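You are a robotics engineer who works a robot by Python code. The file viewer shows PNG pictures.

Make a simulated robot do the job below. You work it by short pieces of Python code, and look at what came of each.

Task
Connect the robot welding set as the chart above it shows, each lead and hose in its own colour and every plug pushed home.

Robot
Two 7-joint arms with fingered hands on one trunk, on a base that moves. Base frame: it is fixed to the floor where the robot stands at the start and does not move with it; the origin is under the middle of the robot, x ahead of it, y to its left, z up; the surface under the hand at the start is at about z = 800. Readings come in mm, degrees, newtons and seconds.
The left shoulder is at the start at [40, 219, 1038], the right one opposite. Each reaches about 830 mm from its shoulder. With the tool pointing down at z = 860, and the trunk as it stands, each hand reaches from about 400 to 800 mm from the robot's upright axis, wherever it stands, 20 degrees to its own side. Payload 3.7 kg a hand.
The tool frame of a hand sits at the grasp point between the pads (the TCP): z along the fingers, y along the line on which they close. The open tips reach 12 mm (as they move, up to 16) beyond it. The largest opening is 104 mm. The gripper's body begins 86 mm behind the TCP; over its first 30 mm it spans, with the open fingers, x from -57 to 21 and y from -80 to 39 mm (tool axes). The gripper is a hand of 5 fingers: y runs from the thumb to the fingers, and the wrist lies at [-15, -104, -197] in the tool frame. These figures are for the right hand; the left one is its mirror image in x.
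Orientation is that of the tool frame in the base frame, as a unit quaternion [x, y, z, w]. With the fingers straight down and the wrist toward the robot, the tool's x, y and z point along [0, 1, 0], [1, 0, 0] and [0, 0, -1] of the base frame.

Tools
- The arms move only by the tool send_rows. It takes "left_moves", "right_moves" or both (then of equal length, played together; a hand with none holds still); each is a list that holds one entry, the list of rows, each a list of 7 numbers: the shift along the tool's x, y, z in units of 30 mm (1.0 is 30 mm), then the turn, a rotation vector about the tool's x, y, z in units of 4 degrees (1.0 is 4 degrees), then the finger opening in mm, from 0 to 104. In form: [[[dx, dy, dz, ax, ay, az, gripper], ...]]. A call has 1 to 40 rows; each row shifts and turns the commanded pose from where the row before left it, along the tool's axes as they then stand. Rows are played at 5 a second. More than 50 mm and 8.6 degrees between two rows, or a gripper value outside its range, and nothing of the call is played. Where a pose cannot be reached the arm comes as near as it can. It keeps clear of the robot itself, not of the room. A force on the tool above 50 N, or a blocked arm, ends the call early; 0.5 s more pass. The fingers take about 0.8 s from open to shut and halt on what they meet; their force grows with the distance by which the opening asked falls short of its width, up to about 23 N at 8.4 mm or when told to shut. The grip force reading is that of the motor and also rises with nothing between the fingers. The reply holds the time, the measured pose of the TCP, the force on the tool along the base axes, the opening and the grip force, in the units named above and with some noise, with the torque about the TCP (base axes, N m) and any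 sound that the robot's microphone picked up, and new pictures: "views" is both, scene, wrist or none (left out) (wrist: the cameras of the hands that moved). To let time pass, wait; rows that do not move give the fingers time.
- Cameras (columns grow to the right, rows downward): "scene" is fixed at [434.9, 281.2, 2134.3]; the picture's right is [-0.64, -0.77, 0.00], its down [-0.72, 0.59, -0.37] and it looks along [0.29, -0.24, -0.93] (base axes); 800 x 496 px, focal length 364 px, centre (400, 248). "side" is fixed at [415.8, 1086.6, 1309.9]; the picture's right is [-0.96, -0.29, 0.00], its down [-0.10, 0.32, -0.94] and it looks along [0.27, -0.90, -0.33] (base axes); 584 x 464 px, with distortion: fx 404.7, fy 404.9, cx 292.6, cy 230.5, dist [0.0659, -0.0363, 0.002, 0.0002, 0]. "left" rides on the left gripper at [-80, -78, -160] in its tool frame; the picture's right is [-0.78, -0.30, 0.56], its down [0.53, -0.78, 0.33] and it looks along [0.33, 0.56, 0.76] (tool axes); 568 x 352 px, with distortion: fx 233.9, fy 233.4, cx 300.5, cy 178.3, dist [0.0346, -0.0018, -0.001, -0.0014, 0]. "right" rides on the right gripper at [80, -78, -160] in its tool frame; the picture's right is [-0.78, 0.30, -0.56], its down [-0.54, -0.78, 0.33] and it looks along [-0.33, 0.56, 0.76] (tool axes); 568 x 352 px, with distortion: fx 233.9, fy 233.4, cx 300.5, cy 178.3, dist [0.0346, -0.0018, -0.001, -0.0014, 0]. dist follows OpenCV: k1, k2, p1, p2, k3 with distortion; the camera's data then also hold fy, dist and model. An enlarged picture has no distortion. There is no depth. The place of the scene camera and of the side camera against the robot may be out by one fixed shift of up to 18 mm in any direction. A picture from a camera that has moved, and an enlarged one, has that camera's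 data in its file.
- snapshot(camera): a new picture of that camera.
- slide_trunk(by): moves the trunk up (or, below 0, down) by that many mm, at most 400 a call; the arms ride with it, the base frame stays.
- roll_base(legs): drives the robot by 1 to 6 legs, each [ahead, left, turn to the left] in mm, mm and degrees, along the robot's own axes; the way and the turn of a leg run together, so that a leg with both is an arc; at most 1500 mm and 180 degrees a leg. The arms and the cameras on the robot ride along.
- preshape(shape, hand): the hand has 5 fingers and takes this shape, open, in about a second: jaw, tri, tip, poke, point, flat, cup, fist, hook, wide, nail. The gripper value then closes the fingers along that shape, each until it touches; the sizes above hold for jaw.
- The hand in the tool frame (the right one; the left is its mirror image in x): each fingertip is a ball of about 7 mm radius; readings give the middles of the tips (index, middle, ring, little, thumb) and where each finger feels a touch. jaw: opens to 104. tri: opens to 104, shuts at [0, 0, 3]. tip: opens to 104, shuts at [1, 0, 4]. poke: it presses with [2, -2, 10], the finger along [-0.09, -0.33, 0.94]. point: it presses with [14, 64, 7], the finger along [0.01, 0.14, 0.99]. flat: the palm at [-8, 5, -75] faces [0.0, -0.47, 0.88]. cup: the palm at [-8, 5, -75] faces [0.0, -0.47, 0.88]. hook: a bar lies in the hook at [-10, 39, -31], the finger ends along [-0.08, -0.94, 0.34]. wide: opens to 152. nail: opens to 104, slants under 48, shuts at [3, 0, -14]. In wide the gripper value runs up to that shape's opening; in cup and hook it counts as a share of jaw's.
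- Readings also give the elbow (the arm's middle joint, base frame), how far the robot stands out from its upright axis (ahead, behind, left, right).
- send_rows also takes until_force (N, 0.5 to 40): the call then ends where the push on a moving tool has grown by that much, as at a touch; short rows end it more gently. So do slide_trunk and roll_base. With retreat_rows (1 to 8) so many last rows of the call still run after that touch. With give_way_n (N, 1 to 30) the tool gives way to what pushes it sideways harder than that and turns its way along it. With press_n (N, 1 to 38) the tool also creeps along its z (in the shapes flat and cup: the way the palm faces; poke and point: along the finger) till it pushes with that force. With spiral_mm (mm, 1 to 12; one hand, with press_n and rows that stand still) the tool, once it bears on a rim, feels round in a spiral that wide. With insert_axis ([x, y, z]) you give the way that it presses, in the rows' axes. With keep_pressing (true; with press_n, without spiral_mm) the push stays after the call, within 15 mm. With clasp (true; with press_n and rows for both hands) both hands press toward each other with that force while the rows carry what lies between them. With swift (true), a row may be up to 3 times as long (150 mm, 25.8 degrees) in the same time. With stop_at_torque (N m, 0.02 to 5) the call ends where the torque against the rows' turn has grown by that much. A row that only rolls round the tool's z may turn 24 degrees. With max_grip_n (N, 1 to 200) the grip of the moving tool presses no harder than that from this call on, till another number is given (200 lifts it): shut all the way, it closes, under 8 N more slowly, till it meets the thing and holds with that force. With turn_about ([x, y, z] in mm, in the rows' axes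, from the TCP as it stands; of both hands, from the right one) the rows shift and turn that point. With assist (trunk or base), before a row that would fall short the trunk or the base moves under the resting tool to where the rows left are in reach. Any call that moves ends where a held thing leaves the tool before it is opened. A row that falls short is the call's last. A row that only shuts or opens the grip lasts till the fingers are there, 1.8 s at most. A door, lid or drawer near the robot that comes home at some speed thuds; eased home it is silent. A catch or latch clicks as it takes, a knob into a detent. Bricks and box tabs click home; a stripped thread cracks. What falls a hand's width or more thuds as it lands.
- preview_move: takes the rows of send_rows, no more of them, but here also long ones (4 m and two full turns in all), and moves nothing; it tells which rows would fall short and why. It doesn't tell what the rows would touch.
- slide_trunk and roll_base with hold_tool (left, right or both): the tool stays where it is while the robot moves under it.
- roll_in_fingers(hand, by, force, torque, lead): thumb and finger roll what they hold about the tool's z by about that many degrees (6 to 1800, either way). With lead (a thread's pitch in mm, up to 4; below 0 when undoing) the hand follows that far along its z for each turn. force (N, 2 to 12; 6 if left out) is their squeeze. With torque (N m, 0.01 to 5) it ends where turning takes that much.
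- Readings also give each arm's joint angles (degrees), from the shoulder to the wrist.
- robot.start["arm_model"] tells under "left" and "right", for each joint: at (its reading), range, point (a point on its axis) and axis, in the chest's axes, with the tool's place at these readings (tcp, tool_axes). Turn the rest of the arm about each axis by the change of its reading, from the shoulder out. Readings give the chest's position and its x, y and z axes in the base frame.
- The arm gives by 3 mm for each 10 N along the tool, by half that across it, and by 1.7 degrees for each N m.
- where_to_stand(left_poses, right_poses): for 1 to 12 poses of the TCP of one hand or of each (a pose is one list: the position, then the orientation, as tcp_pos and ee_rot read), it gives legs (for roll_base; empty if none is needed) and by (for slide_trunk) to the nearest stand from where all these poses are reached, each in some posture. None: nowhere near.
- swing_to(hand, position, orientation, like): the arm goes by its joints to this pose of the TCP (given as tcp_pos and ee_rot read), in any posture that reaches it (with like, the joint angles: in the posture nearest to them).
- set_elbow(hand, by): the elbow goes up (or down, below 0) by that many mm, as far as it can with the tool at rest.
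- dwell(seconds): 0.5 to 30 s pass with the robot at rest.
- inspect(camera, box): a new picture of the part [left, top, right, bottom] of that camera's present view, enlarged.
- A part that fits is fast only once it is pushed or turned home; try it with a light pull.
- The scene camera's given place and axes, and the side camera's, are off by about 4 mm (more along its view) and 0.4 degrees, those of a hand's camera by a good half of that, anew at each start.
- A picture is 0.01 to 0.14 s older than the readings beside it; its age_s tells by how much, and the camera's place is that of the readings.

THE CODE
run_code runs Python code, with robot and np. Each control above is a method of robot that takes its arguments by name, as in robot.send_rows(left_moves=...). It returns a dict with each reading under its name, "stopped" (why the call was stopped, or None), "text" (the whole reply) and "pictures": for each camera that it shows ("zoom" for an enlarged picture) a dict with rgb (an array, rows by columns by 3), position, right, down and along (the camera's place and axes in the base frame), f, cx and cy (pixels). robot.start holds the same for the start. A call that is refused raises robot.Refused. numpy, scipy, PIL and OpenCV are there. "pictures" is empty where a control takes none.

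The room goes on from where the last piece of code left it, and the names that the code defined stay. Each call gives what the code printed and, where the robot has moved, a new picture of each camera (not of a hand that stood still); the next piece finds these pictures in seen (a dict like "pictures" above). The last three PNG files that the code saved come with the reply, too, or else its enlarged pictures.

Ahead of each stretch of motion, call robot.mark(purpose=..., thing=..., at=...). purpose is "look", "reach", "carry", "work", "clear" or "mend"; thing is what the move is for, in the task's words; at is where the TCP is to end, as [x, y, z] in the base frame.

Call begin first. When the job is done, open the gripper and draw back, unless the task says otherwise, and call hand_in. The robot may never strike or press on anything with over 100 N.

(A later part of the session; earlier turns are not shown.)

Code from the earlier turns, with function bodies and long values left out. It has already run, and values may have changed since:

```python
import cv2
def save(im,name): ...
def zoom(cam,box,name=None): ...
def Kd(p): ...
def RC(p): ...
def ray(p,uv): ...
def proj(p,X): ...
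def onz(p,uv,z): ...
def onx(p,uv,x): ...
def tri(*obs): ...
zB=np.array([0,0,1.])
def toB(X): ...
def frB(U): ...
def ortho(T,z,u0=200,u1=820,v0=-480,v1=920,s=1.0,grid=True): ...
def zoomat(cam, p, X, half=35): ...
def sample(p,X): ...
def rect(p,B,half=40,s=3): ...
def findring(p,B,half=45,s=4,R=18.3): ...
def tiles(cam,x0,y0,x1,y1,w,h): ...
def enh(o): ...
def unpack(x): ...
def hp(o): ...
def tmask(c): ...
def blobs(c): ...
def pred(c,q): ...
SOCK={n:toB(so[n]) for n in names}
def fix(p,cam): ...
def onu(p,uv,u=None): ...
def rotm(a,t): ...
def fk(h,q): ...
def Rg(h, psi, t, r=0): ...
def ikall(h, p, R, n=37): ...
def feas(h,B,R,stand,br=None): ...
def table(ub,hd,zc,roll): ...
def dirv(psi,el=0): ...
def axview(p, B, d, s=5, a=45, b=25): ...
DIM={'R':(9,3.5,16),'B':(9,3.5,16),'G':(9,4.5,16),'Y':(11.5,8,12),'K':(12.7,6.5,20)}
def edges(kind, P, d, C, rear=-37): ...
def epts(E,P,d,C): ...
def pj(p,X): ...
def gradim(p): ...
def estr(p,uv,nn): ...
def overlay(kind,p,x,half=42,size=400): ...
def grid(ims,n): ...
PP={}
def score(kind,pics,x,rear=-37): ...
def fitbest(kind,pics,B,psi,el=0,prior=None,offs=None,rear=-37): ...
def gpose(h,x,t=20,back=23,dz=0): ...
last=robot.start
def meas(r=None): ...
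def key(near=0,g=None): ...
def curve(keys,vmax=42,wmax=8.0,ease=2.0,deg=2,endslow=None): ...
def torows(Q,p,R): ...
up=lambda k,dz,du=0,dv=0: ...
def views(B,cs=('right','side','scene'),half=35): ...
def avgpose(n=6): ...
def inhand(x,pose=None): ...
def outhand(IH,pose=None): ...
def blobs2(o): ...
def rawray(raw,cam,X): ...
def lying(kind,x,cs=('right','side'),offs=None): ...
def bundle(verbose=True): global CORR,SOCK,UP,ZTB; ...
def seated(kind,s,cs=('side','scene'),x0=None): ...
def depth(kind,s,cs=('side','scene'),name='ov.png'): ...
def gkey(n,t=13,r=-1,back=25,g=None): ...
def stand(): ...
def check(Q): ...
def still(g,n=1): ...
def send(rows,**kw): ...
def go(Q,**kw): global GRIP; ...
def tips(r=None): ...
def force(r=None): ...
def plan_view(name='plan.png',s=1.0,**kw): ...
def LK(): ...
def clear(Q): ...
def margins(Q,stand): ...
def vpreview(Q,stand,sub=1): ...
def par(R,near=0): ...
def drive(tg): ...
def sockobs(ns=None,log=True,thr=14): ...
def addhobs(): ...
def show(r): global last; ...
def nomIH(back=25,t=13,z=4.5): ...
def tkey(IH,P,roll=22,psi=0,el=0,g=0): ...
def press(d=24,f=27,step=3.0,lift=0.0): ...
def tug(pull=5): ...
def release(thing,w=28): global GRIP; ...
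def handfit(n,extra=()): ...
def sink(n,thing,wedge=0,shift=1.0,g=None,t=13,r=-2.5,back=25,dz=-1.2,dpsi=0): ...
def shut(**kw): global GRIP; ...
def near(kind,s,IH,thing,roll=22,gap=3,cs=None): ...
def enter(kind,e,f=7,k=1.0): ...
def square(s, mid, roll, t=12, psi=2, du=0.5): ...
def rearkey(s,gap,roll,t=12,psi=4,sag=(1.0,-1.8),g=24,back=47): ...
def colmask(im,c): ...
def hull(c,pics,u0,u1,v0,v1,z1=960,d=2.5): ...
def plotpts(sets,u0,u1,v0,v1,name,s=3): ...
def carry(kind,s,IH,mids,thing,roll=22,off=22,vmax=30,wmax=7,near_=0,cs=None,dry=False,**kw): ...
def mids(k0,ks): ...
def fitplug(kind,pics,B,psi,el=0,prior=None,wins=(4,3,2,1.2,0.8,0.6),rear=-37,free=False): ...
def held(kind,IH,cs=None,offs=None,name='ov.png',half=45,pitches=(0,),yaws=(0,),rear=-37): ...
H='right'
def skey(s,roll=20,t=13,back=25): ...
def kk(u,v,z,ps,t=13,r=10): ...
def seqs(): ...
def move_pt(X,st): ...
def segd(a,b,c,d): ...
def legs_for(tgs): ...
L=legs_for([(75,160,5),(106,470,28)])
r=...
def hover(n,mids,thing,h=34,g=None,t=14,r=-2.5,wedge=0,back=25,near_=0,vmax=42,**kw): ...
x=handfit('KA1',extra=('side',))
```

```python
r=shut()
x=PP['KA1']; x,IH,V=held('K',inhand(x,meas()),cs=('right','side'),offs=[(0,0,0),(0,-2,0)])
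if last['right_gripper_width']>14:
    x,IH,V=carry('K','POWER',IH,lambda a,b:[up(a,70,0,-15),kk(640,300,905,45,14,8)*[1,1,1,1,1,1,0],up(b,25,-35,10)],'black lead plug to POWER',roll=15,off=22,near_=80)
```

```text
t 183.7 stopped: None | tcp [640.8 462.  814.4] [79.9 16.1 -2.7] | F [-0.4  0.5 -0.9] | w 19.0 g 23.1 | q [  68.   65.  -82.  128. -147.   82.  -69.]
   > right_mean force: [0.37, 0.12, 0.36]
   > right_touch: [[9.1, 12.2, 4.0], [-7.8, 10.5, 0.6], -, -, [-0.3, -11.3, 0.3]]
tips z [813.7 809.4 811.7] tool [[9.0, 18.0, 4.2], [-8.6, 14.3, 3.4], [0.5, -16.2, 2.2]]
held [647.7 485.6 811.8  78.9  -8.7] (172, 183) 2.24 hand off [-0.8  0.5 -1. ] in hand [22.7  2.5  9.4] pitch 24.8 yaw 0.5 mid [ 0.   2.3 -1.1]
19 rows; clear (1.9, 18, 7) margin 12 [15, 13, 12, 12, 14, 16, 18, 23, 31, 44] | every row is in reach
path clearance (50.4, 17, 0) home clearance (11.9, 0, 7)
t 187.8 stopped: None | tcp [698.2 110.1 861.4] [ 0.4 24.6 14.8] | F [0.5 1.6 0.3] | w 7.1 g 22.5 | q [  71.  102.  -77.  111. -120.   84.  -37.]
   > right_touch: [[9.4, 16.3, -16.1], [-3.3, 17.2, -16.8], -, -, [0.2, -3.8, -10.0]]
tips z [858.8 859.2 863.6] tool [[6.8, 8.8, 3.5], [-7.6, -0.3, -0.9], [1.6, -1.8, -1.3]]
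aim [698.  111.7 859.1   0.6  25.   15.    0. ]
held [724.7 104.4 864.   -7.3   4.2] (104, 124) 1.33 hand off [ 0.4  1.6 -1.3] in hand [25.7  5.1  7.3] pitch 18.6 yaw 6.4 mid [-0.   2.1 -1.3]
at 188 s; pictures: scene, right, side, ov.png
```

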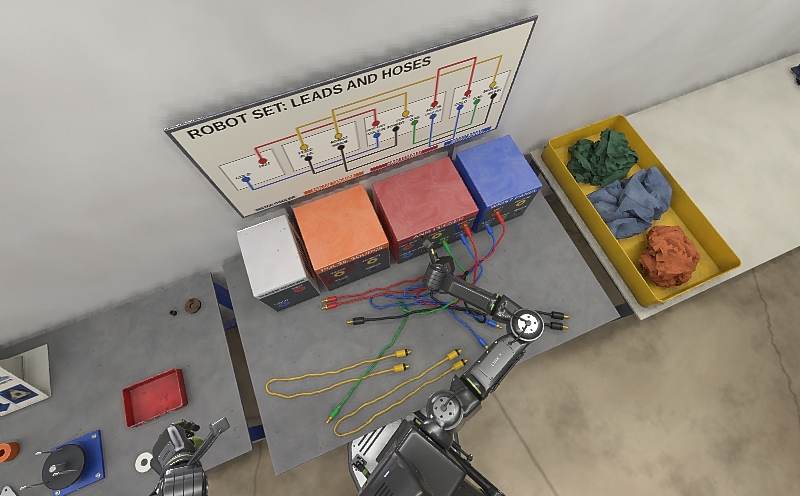

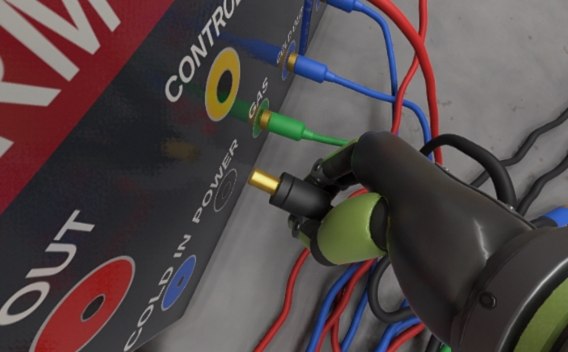

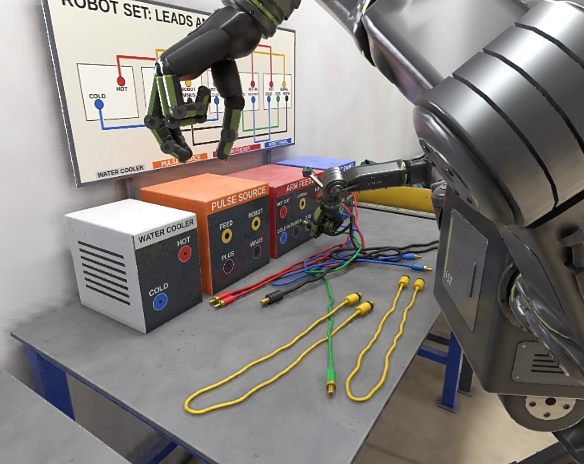

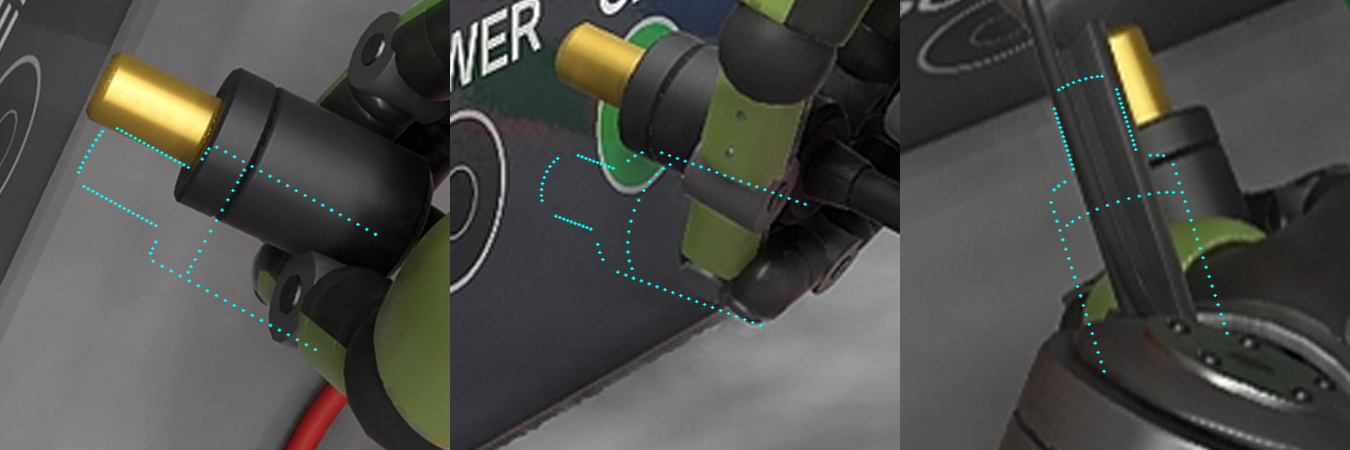

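```python
def held2(kind,IH,cs=None,offs=None,name='ov.png',half=45,pitches=(0,),yaws=(0,),rear=-37,mid=None,sig=(2.5,2.5)):
    cs=cs or (H,'side','scene'); xp=outhand(IH); V=views(xp[:3]-8*dirv(xp[3],xp[4]),cs=cs,half=38); pose=meas()
    m0=IH[0]-IH[1]*IH[0][0]/IH[1][0] if mid is None else np.array(mid)
    def pr(x):
        P,d=inhand(x,pose); c=P-d*P[0]/d[0]; return [(c[1]-m0[1])/sig[0],(c[2]-m0[2])/sig[1]]
    best=None; sh=lambda x,c,o:x+np.r_[o if c==H else np.zeros(3),0,0]
    for dp in pitches:
      for dy in yaws:
        for o in offs or [(0,0,0),(3,0,0),(-3,0,0)]:
          el=xp[4]+dp; ps=xp[3]+dy; P=xp[:3]-25*dirv(xp[3],xp[4])+(25+o[0])*dirv(ps,el)+o[1]*dirv(ps+90)+o[2]*zB
          x,q=fitplug(kind,list(V.values()),P,ps,el,prior=pr,rear=rear,free=len(V)>1); o_=fitplug.off.copy()
          s_=np.mean([score(kind,[V[c]],sh(x,c,o_),rear) for c in V])
          if best is None or s_>best[2]: best=(x,q,round(float(s_),2),o_)
    x,q,s_,o_=best
    P,d=inhand(x,pose); print('held',x,q,s_,'hand off',o_,'in hand',P,'pitch %.1f yaw %.1f'%(np.degrees(np.arctan2(d[2],abs(d[0]))),np.degrees(np.arcsin(d[1]))),'mid',P-d*P[0]/d[0])
    save(grid([overlay(kind,V[c],sh(x,c,o_),half=half,size=450) for c in V],len(V)),name); return x,(P,d),V
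d_=np.array([np.cos(0.2),0.05,np.sin(0.2)]); d_/=np.linalg.norm(d_)
x,IH,V=held2('K',(np.array([0,6,-16])+24*d_,d_),pitches=(0,-8,8),yaws=(0,-7,7),offs=[(0,0,0),(0,0,4),(0,0,-4)])
```

```text
held [715.6  97.4 879.2  -3.    6.9] (157, 193) 1.57 hand off [-0.4 -1.   1. ] in hand [ 24.3   7.9 -11.4] pitch 17.1 yaw 1.6 mid [  0.    7.2 -18.9]
at 188 s; pictures: ov.png
```

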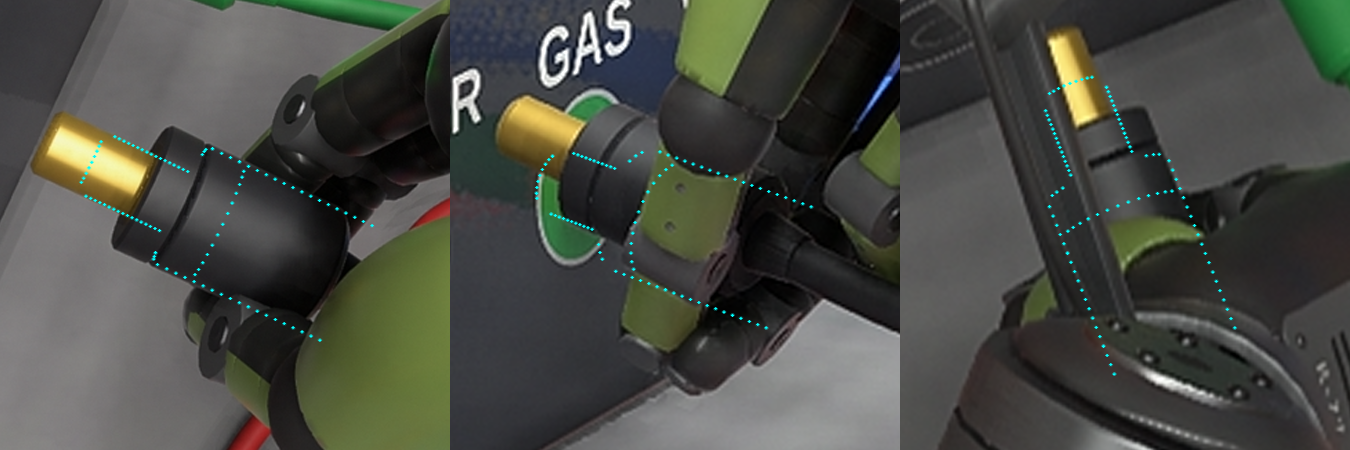

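```python
def pinloc(V,guess,cs=None):
    A=np.zeros((3,3)); b=np.zeros(3)
    for c,p in V.items():
        if cs and c not in cs: continue
        hsv=cv2.cvtColor(p['rgb'],cv2.COLOR_RGB2HSV); m=((hsv[...,0]>=17)&(hsv[...,0]<=29)&(hsv[...,1]>90)&(hsv[...,2]>70)).astype(np.uint8)
        m=cv2.morphologyEx(m,cv2.MORPH_CLOSE,np.ones((5,5),np.uint8)); n,lab,stt,cen=cv2.connectedComponentsWithStats(m); g=pj(p,frB(guess)[None])[0]
        sc_=p['f']/np.linalg.norm(frB(guess)-p['position']); c_=[(np.linalg.norm(cen[i]-g),i) for i in range(1,n) if stt[i,4]>30*sc_**2]
        if not c_: continue
        o,v=ray(p,cen[min(c_)[1]]); v=v/np.linalg.norm(v); M_=np.eye(3)-np.outer(v,v); A+=M_; b+=M_@o
    return toB(np.linalg.solve(A+1e-3*np.eye(3),b+1e-3*frB(guess)))
pc=pinloc(V,x[:3]+10*dirv(x[3],x[4]),cs=('right','side')); print(pc)
x0=np.array([*(pc-10*dirv(-3,12)),-3,12])
x,IH,V=held2('K',inhand(x0),pitches=(0,-6,6),yaws=(0,-6,6),offs=[(0,0,0)],sig=(5,5))
```

```text
[734.2  99.6 892.6]
held [723.7  99.5 888.5  -1.6  12.3] (238, 246) 2.15 hand off [ 0.1 -1.6 -0.1] in hand [ 35.1   3.6 -15.7] pitch 12.3 yaw -1.2 mid [  0.    4.3 -23.4]
at 188 s; pictures: ov.png
```

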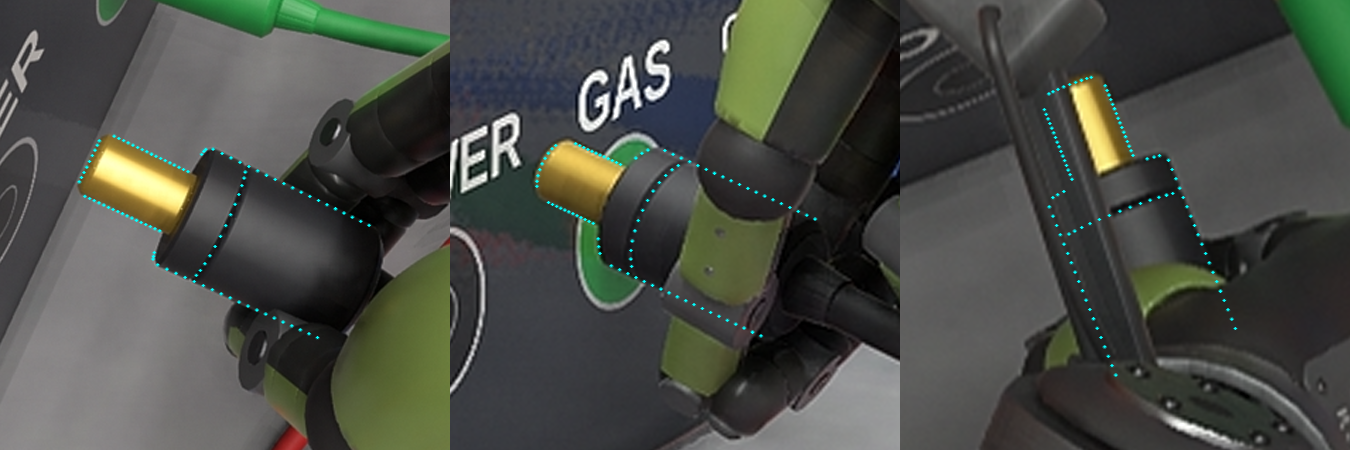

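```python
for roll in (15,22):
  for el in (0,5,8,12):
    ks=tkey(IH,SOCK['POWER']-20*dirv(0,el),roll=roll,el=el); print(roll,el,ks,[clear([up(ks,0,d)]) for d in (0,6,12,20)])
p,R=meas(); cam=p+R@[85,-86,-171]; V2=views(cam,cs=('side','scene'),half=60); ims=[]
for c,pc_ in V2.items():
    im=pc_['rgb'].copy(); uv=pj(pc_,frB(cam)[None])[0]; rr=21*pc_['f']/np.linalg.norm(frB(cam)-pc_['position']); cv2.circle(im,(int(uv[0]),int(uv[1])),int(rr),(0,255,255),1); ims.append(cv2.resize(im,(600,600*im.shape[0]//im.shape[1])))
h_=min(i.shape[0] for i in ims); save(np.hstack([i[:h_] for i in ims]),'cam.png')
```

```text
15 0 [713.7 119.2 838.6  -1.2  11.9  15.    0. ] [(-11.3, 0, 0), (-11.6, 0, 0), (-11.6, 0, 0), (-11.6, 0, 0)]
15 5 [715.7 119.2 834.2   0.1  17.1  15.    0. ] [(-1.2, 0, 0), (-6.4, 0, 0), (-10.7, 0, 0), (-12.5, 0, 0)]
15 8 [717.1 119.2 831.7   0.9  20.2  15.    0. ] [(7.2, 0, 0), (1.4, 0, 0), (-4.1, 0, 0), (-10.7, 0, 0)]
15 12 [719.2 119.2 828.4   2.   24.4  15.    0. ] [(18.9, 0, 0), (12.9, 0, 0), (7.0, 0, 0), (-0.8, 0, 0)]
22 0 [713.7 121.7 839.9  -1.3  11.8  22.    0. ] [(-7.4, 0, 0), (-7.6, 0, 0), (-7.6, 0, 0), (-7.6, 0, 0)]
22 5 [715.6 121.7 835.6   0.7  17.2  22.    0. ] [(1.1, 0, 0), (-3.5, 0, 0), (-7.0, 0, 0), (-8.5, 0, 0)]
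22 8 [716.9 121.7 833.    1.9  20.4  22.    0. ] [(9.0, 0, 0), (3.5, 0, 0), (-1.6, 0, 0), (-7.3, 0, 0)]
22 12 [718.9 121.8 829.8   3.6  24.7  22.    0. ] [(20.4, 0, 0), (14.6, 0, 0), (8.8, 0, 0), (1.3, 0, 0)]
at 188 s; pictures: cam.png
```

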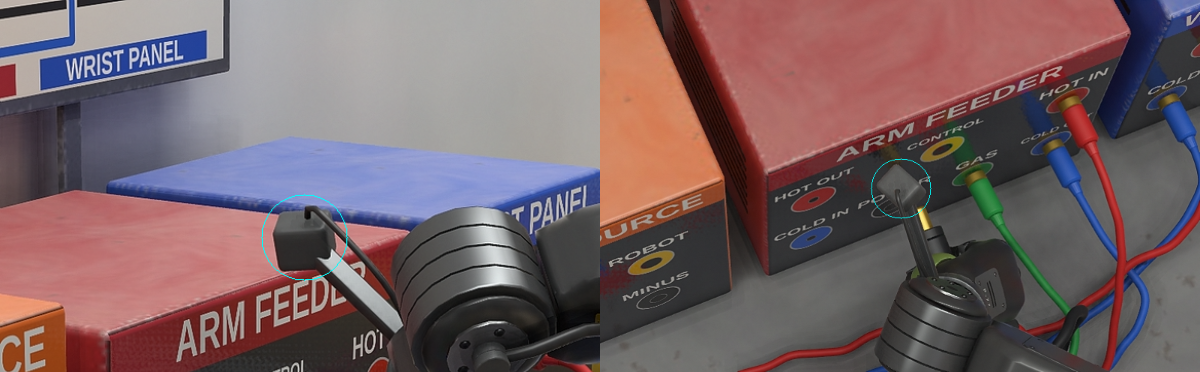

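```python
def near2(kind,s,IH,thing,roll=22,gap=3,el=0,cs=None,dz=0):
    L=DIM[kind][2]; ks=tkey(IH,SOCK[s]-[gap,0,-dz]-L*dirv(0,el),roll=roll,el=el); k0=key(0,g=0); mid=ks.copy(); mid[0]=(k0[0]+ks[0])/2
    print('aim',ks,'clearance in',clear([up(ks,0,gap+6)]),'home',clear([up(ks,0,gap+L)]))
    robot.mark(purpose='work',thing=thing,at=frB(up(ks,0,L+gap)[:3]).tolist())
    go(curve([k0,mid,ks],vmax=12,wmax=4,ease=1)); tips()
    x,IH1,V=held2(kind,IH,cs=cs,offs=[(0,0,0)],pitches=(0,-5,5)); e=x[:3]+L*dirv(x[3],x[4])-SOCK[s]; print('tip - socket',e); return x,IH1,e
x,IH,e=near2('K','POWER',IH,'black lead plug into POWER',roll=22,gap=3,el=8)
```

```text
aim [713.9 121.7 833.    1.9  20.4  22.    0. ] clearance in (3.5, 0, 0) home (-7.3, 0, 0)
t 189.3 stopped: None | tcp [714.9 121.6 831.3] [ 2.  20.5 21.9] | F [ 0.7  1.9 -0.5] | w 7.1 g 22.9 | q [  70.   99.  -79.  103. -112.   76.  -44.]
   > right_touch: [[8.3, 16.8, -15.7], [-1.9, 18.0, -15.8], -, -, [1.6, -3.9, -11.0]]
tips z [827.2 829.7 833.6] tool [[6.8, 8.8, 3.5], [-7.6, -0.3, -0.9], [1.6, -1.8, -1.3]]
held [743.1 108.9 854.2  -1.    7.7] (239, 249) 2.29 hand off [-0.7 -0.6  0.2] in hand [ 35.2   4.1 -15. ] pitch 12.3 yaw -0.1 mid [  0.    4.2 -22.6]
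tip - socket [-1.7 -0.6 -2.6]
at 189 s; pictures: scene, right, side, ov.png
```

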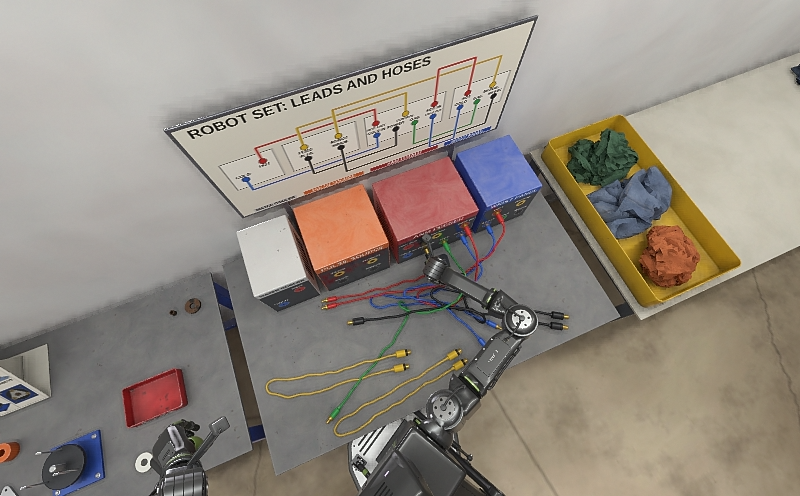

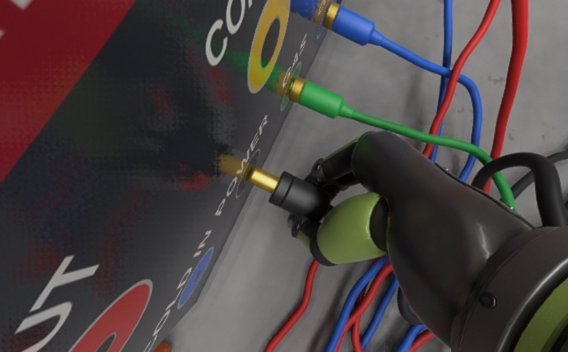

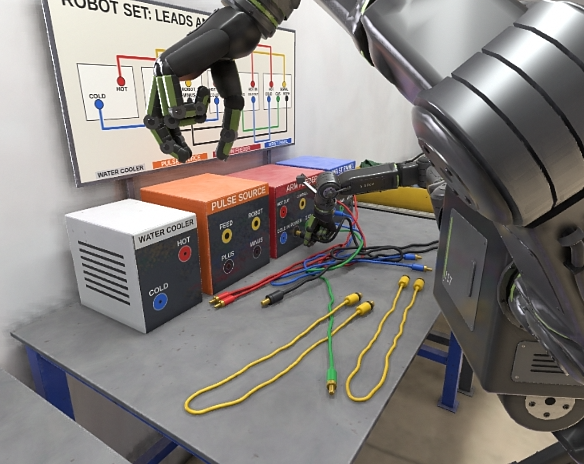

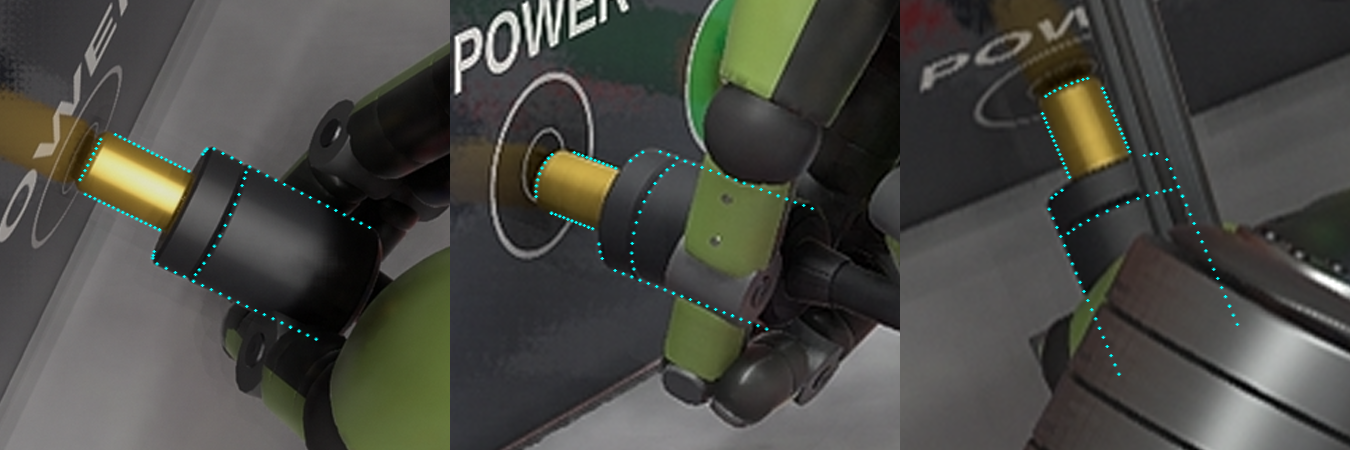

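```python
k0=key(0,g=0); a=up(k0,-e[2]+0.3,0,-e[1])
r=go([a,a]+[up(a,0,d) for d in (1.5,4,6.5,9)],until_force=6); tips(); print('went',meas()[0]-k0[:3])
x,IH,V=held2('K',IH,offs=[(0,0,0)],pitches=(0,-5)); print('tip - socket',x[:3]+20*dirv(x[3],x[4])-SOCK['POWER'], clear([key(0)]))
```

```text
t 190.9 stopped: None | tcp [721.  122.4 834.9] [ 1.8 20.6 21.9] | F [-3.7  2.4 -0.7] | w 7.1 g 22.9 | q [  70.   98.  -78.  102. -112.   77.  -44.]
   > right_touch: [[8.7, 17.2, -15.2], [-2.6, 18.7, -16.0], -, -, [1.2, -4.1, -9.5]]
tips z [830.8 833.3 837.2] tool [[6.8, 8.8, 3.5], [-7.6, -0.3, -0.9], [1.6, -1.8, -1.3]]
went [6.1 0.9 3.6]
held [749.1 109.8 857.5  -1.2   7.7] (217, 240) 2.12 hand off [ 0.6 -1.1 -0.4] in hand [ 35.1   4.1 -14.6] pitch 12.4 yaw -0.1 mid [  0.    4.2 -22.3]
tip - socket [4.2 0.1 0.7] (6.8, 0, 0)
at 191 s; pictures: scene, right, side, ov.png
```

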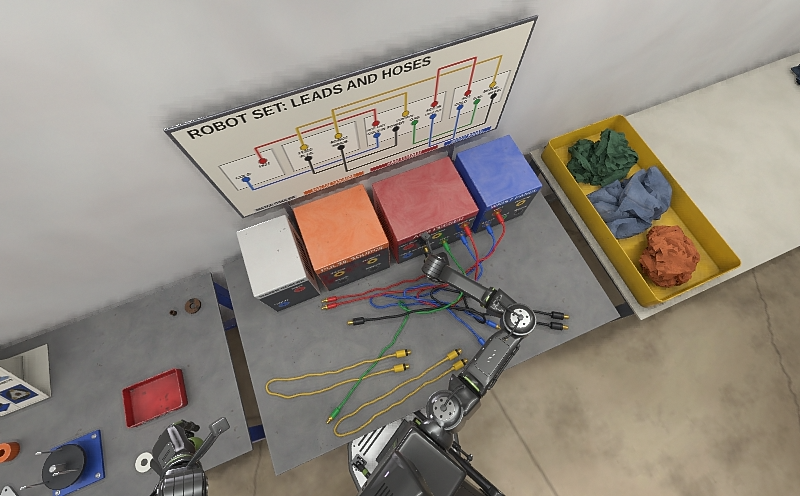

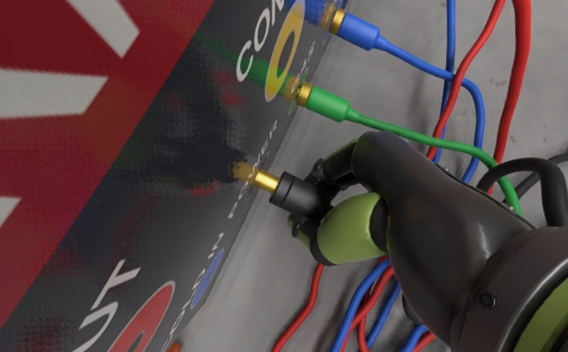

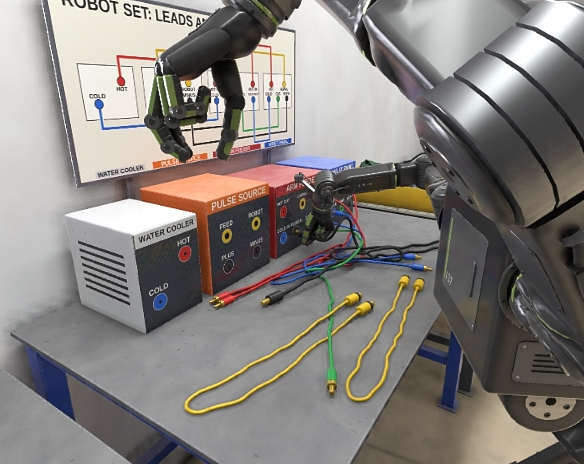

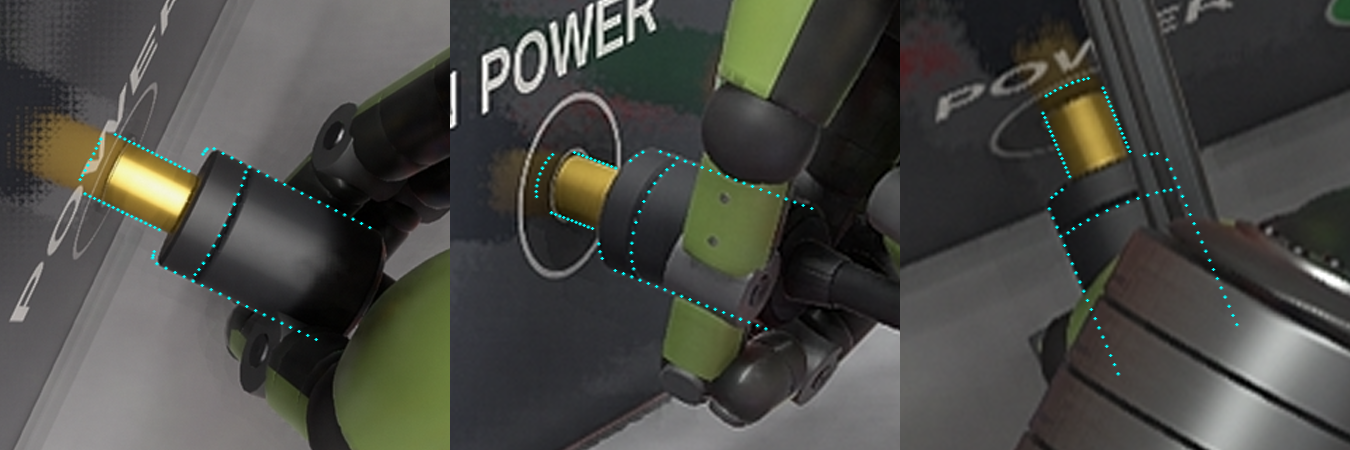

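```python
def gripkey(c,mid,psi,t,roll,g=0): return np.array([*(np.array(c)-Rg(H,psi,t,roll)@mid),psi,t,roll,g])
p,R=meas(); mid=IH[0]-IH[1]*32; c=p+R@mid; S=SOCK['POWER']; print(mid,c-S)
K1=gripkey([c[0]+4,S[1],S[2]+1],mid,2.5,22,22); K2=gripkey([c[0]+9,S[1],S[2]+1.5],mid,3.5,27,22); Q=curve([key(0,g=0),K1,K2],vmax=3.5,wmax=2,ease=1); print(len(Q),clear(Q))
r=go(Q,until_force=10); tips()
x,IH,V=held2('K',IH,offs=[(0,0,0)],pitches=(0,-6,-12)); print('tip - socket',x[:3]+20*dirv(x[3],x[4])-S, clear([key(0)]))
```

```text
[  3.8   4.2 -21.5] [-47.3   1.2  -6.3]
6 (7.5, 0, 0)
t 192.4 stopped: None | tcp [729.8 122.5 839.5] [ 3.4 26.1 22.3] | F [-6.1  3.4 -7.7] | w 7.1 g 22.5 | q [  70.   99.  -79.  103. -115.   73.  -41.]
   > right_touch: [[9.5, 17.7, -15.4], -, -, -, [1.0, -4.0, -11.9]]
tips z [836.4 837.3 841.9] tool [[7.6, 10.2, 2.8], [-7.6, -0.3, -0.9], [1.6, -1.8, -1.3]]
held [755.8 109.4 858.8  -0.6   0.3] (220, 240) 1.92 hand off [ 0.5 -2.   0.3] in hand [ 32.9   6.2 -10. ] pitch 24.3 yaw 3.6 mid [  0.    4.  -24.8]
tip - socket [11.2 -0.  -0.6] (17.7, 0, 0)
at 192 s; pictures: scene, right, side, ov.png
```

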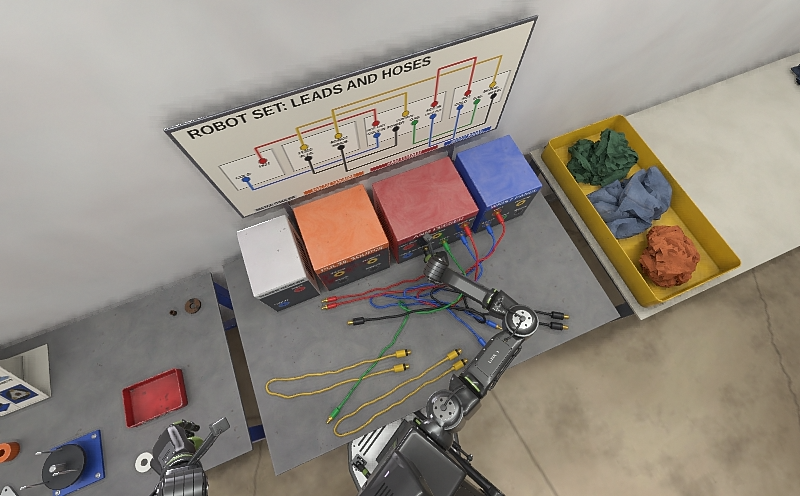

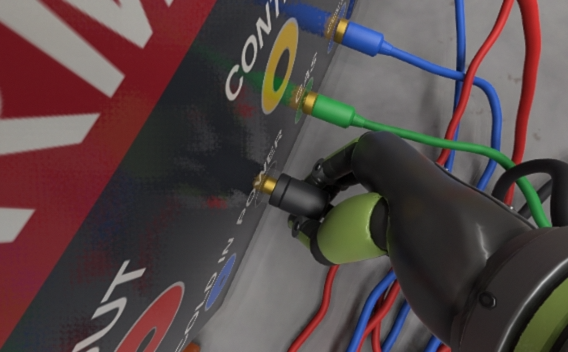

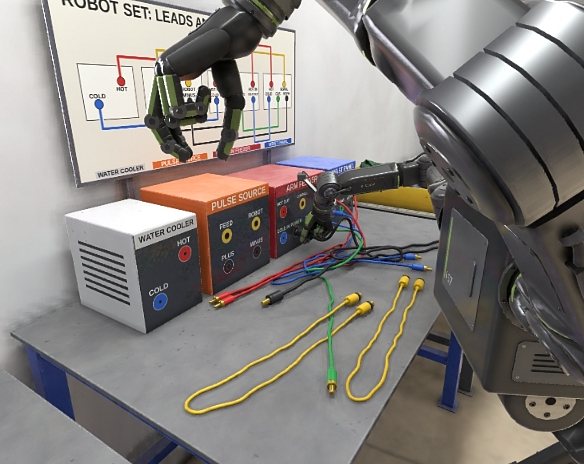

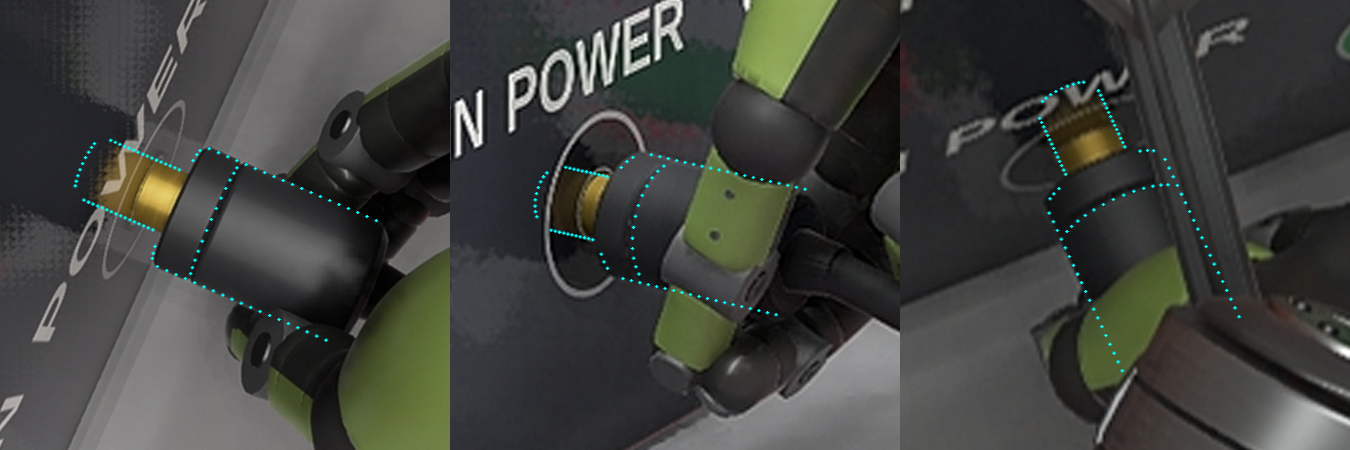

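```python
k0=key(0,g=0); Q=[up(k0,-1.2*min(1,i/2),18*i/6,0.5*min(1,i/2)) for i in range(1,7)]
r=go(Q,until_force=24,max_grip_n=200); tips()
x,IH,V=held2('K',IH,offs=[(0,0,0),(-4,0,0)]); print('front - socket',x[:3]-S, clear([key(0)]))
```

```text
t 194.1 stopped: None | tcp [740.6 121.4 840. ] [ 3.  26.3 22.2] | F [-26.6   4.   -4.4] | w 7.1 g 23.3 | q [  70.   97.  -78.  100. -116.   73.  -42.]
   > right_touch: [[9.4, 17.3, -15.5], -, -, -, [0.1, -4.0, -8.4]]
   > heard: snap
tips z [836.9 838.4 842.4] tool [[7.6, 10.2, 2.8], [-7.4, -1.0, -1.3], [1.6, -1.8, -1.3]]
held [763.8 109.3 860.4  -0.4   4.1] (146, 163) 1.35 hand off [ 1.5 -0.8  0.5] in hand [ 30.8   4.7 -11.4] pitch 21.2 yaw 1.7 mid [  0.    3.7 -23.4]
front - socket [-0.8  0.1  0.8] (9.5, 0, 0)
at 194 s; pictures: scene, right, left, side, ov.png
```

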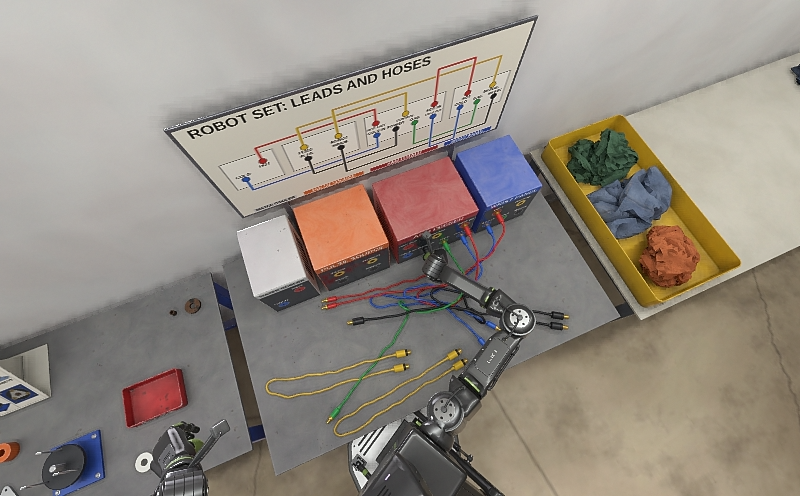

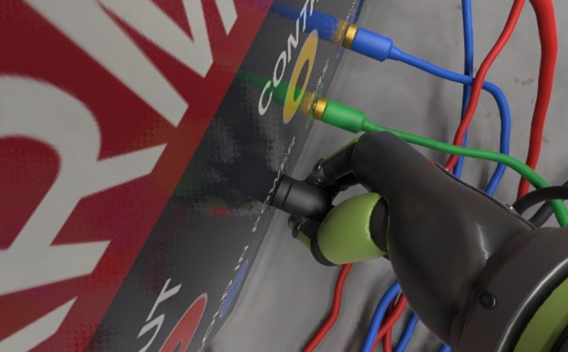

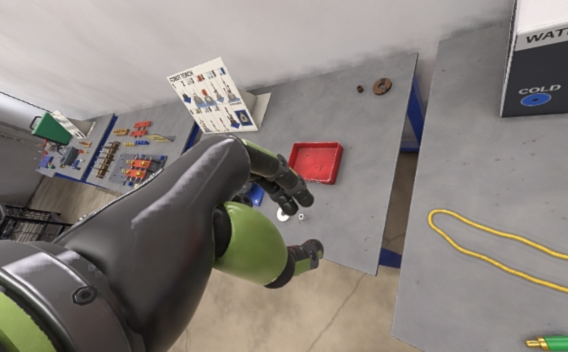

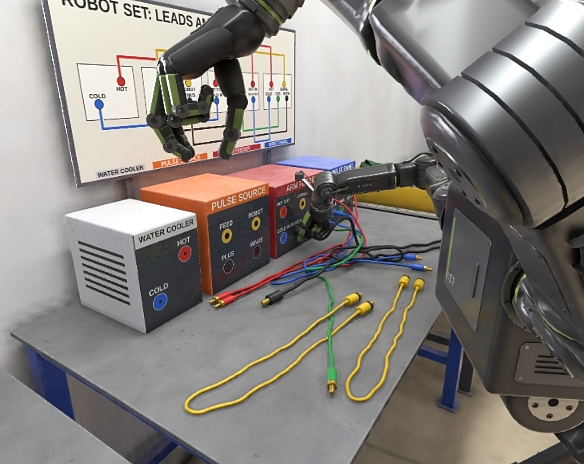

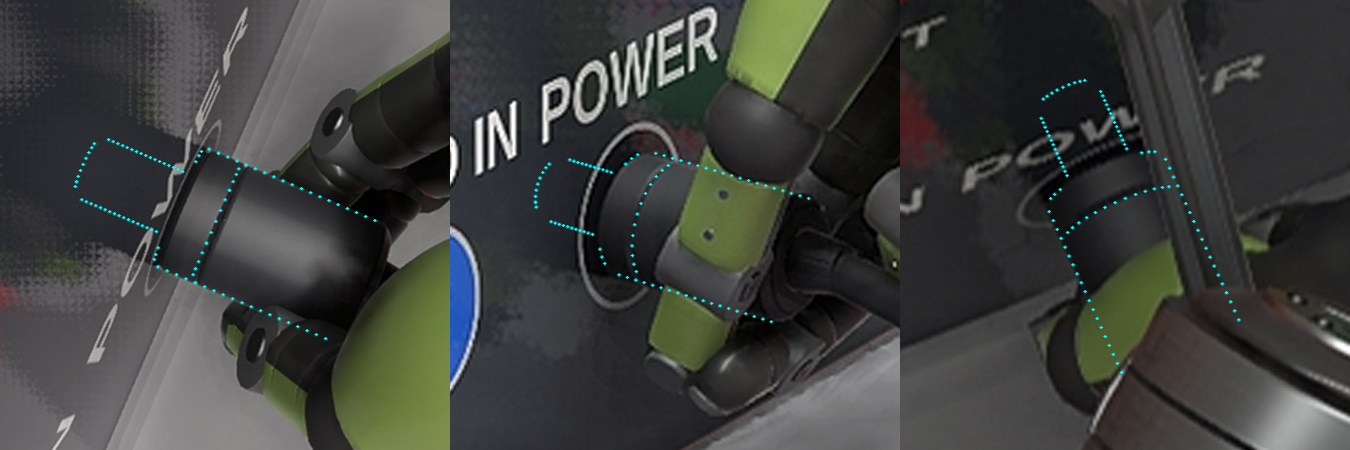

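```python
k0=key(0,g=0); r=go([up(k0,0,-5.5),up(k0,0,-11)])
if force()[0]<2: k0=key(0,g=0); r=go([up(k0,0,-(4-force()[0])/2.2)])
x,IH,V=held2('K',IH,offs=[(0,0,0),(3,0,0)]); print('front - socket',x[:3]-S)
if force()[0]>1.5 and x[0]-S[0]>-2.5: r=release('black lead plug',40)
z=zoom('side',[270,170,450,320]); save(cv2.resize(z['rgb'],None,fx=2,fy=2),'s.png')
T=plan_view('plan.png',s=1.8,u0=280,v0=-200,v1=560)
```

```text
t 194.7 stopped: None | tcp [738.7 123.  840. ] [ 3.5 26.6 22.2] | F [-5.6  2.3 -3.1] | w 7.1 g 23.0 | q [  70.   98.  -78.  102. -116.   72.  -41.]
   > right_touch: [[9.1, 17.1, -15.4], -, -, -, [1.2, -5.6, -10.5]]
t 195.2 stopped: None | tcp [738.2 123.4 840.1] [ 3.5 26.6 22.3] | F [ 1.6  0.4 -2.8] | w 7.0 g 23.3 | q [  70.   98.  -78.  102. -115.   72.  -41.]
   > right_touch: [[9.7, 16.8, -15.5], -, -, -, [0.7, -4.1, -11.9]]
held [763.6 109.7 860.2  -0.4   2.9] (146, 159) 1.38 hand off [ 0.9 -0.9  0.4] in hand [ 32.9   6.4 -10.8] pitch 22.4 yaw 2.5 mid [  0.    4.9 -24.4]
front - socket [-1.   0.5  0.7]
t 197.3 stopped: None | tcp [737.3 124.4 845.8] [ 3.4 26.2 22.3] | F [-0.8  3.6 10.2] | w 39.8 g 0.0 | q [  70.   98.  -77.  102. -115.   74.  -42.]
   > right_mean force: [1.1, 1.81, 6.01]
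Traceback (most recent call last):
  File "code128", line 6, in <module>
    T=plan_view('plan.png',s=1.8,u0=280,v0=-200,v1=560)
  File "code51", line 9, in plan_view
    k=dict(u0=255,u1=790,v0=-410,v1=860); k.update(kw); save(ortho(T,ZT+8,s=s,**k),name); return T
                                                             ~~~~~^^^^^^^^^^^^^^^^
  File "code5", line 28, in ortho
    c=int((v1-v)*s); out[::4,c]=255; cv2.putText(out,str(v),(c+2,12),0,0.4,(255,255,255),1)
                     ~~~^^^^^^^
IndexError: index 1368 is out of bounds for axis 1 with size 1368
at 197 s; pictures: scene, right, side, ov.png, s.png
```

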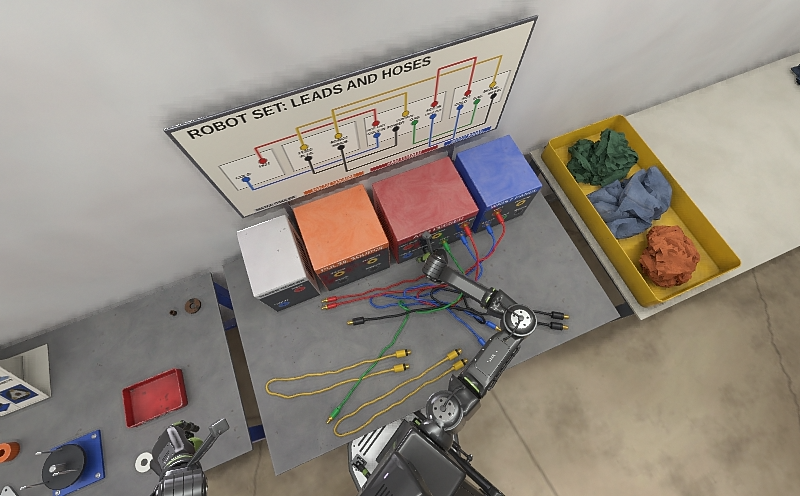

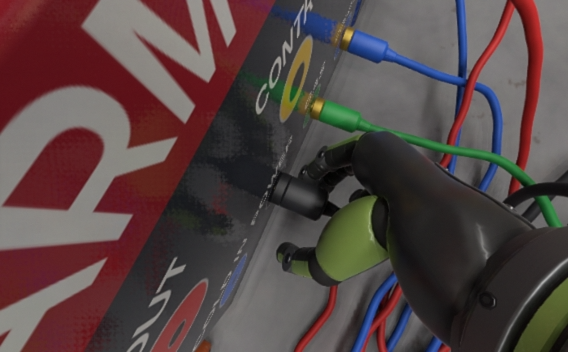

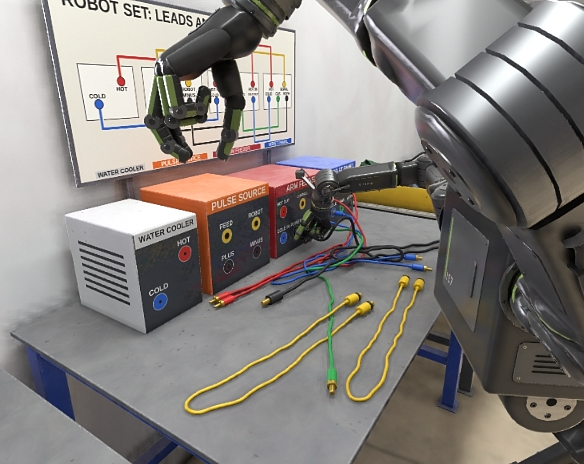

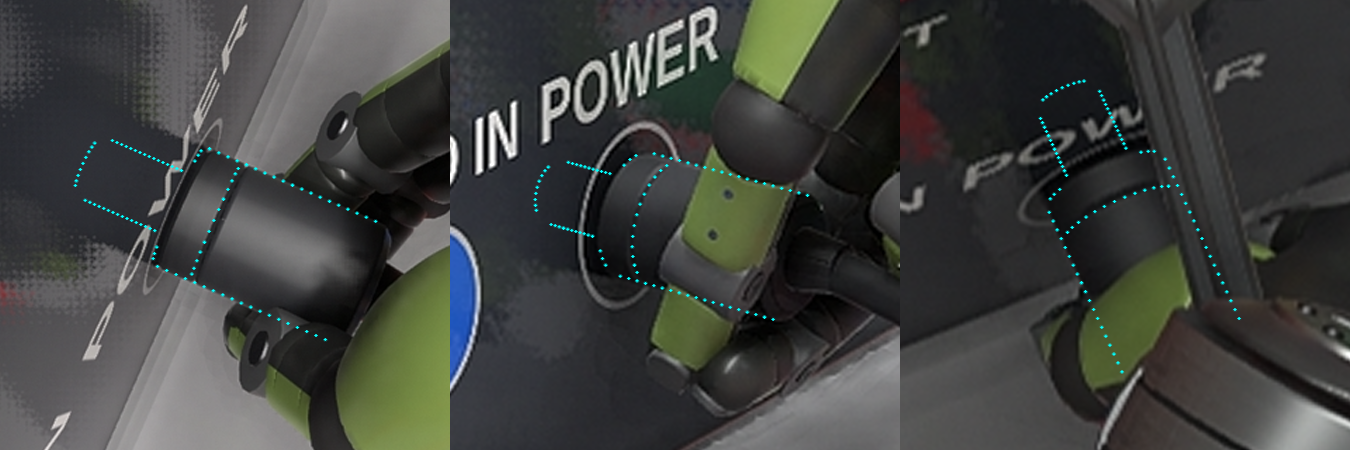

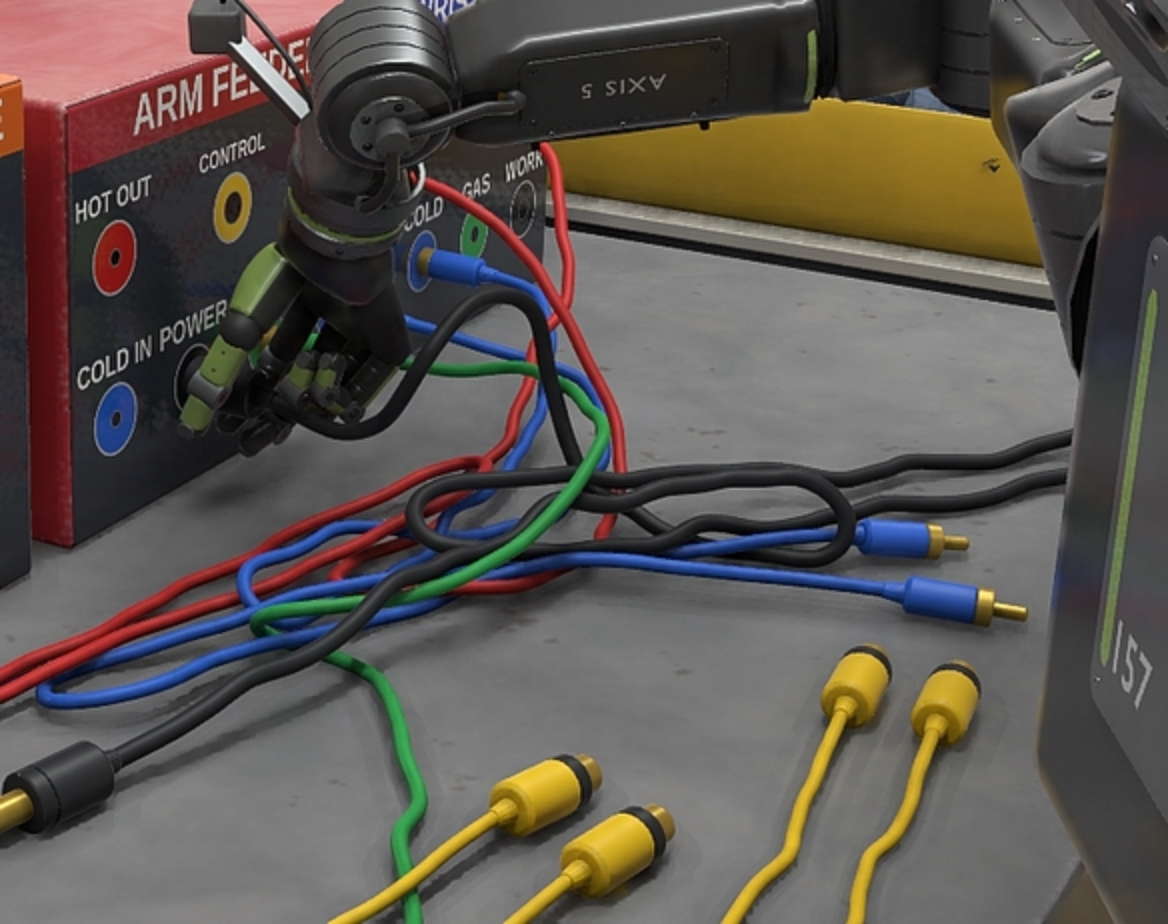

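```python
T=plan_view('plan.png',s=1.8,u0=280,v0=-205,v1=560)
x=lying('B',np.array([378,5,808.5,-138,0.]),cs=('scene','side'),offs=[(a,b,0) for a in(-8,0,8) for b in(-8,0,8)])
```

```text
plug [ 390.7    2.9  807.2 -143.9    4.6] (83, 95) 1.46
at 197 s; pictures: plan.png, ov.png
```

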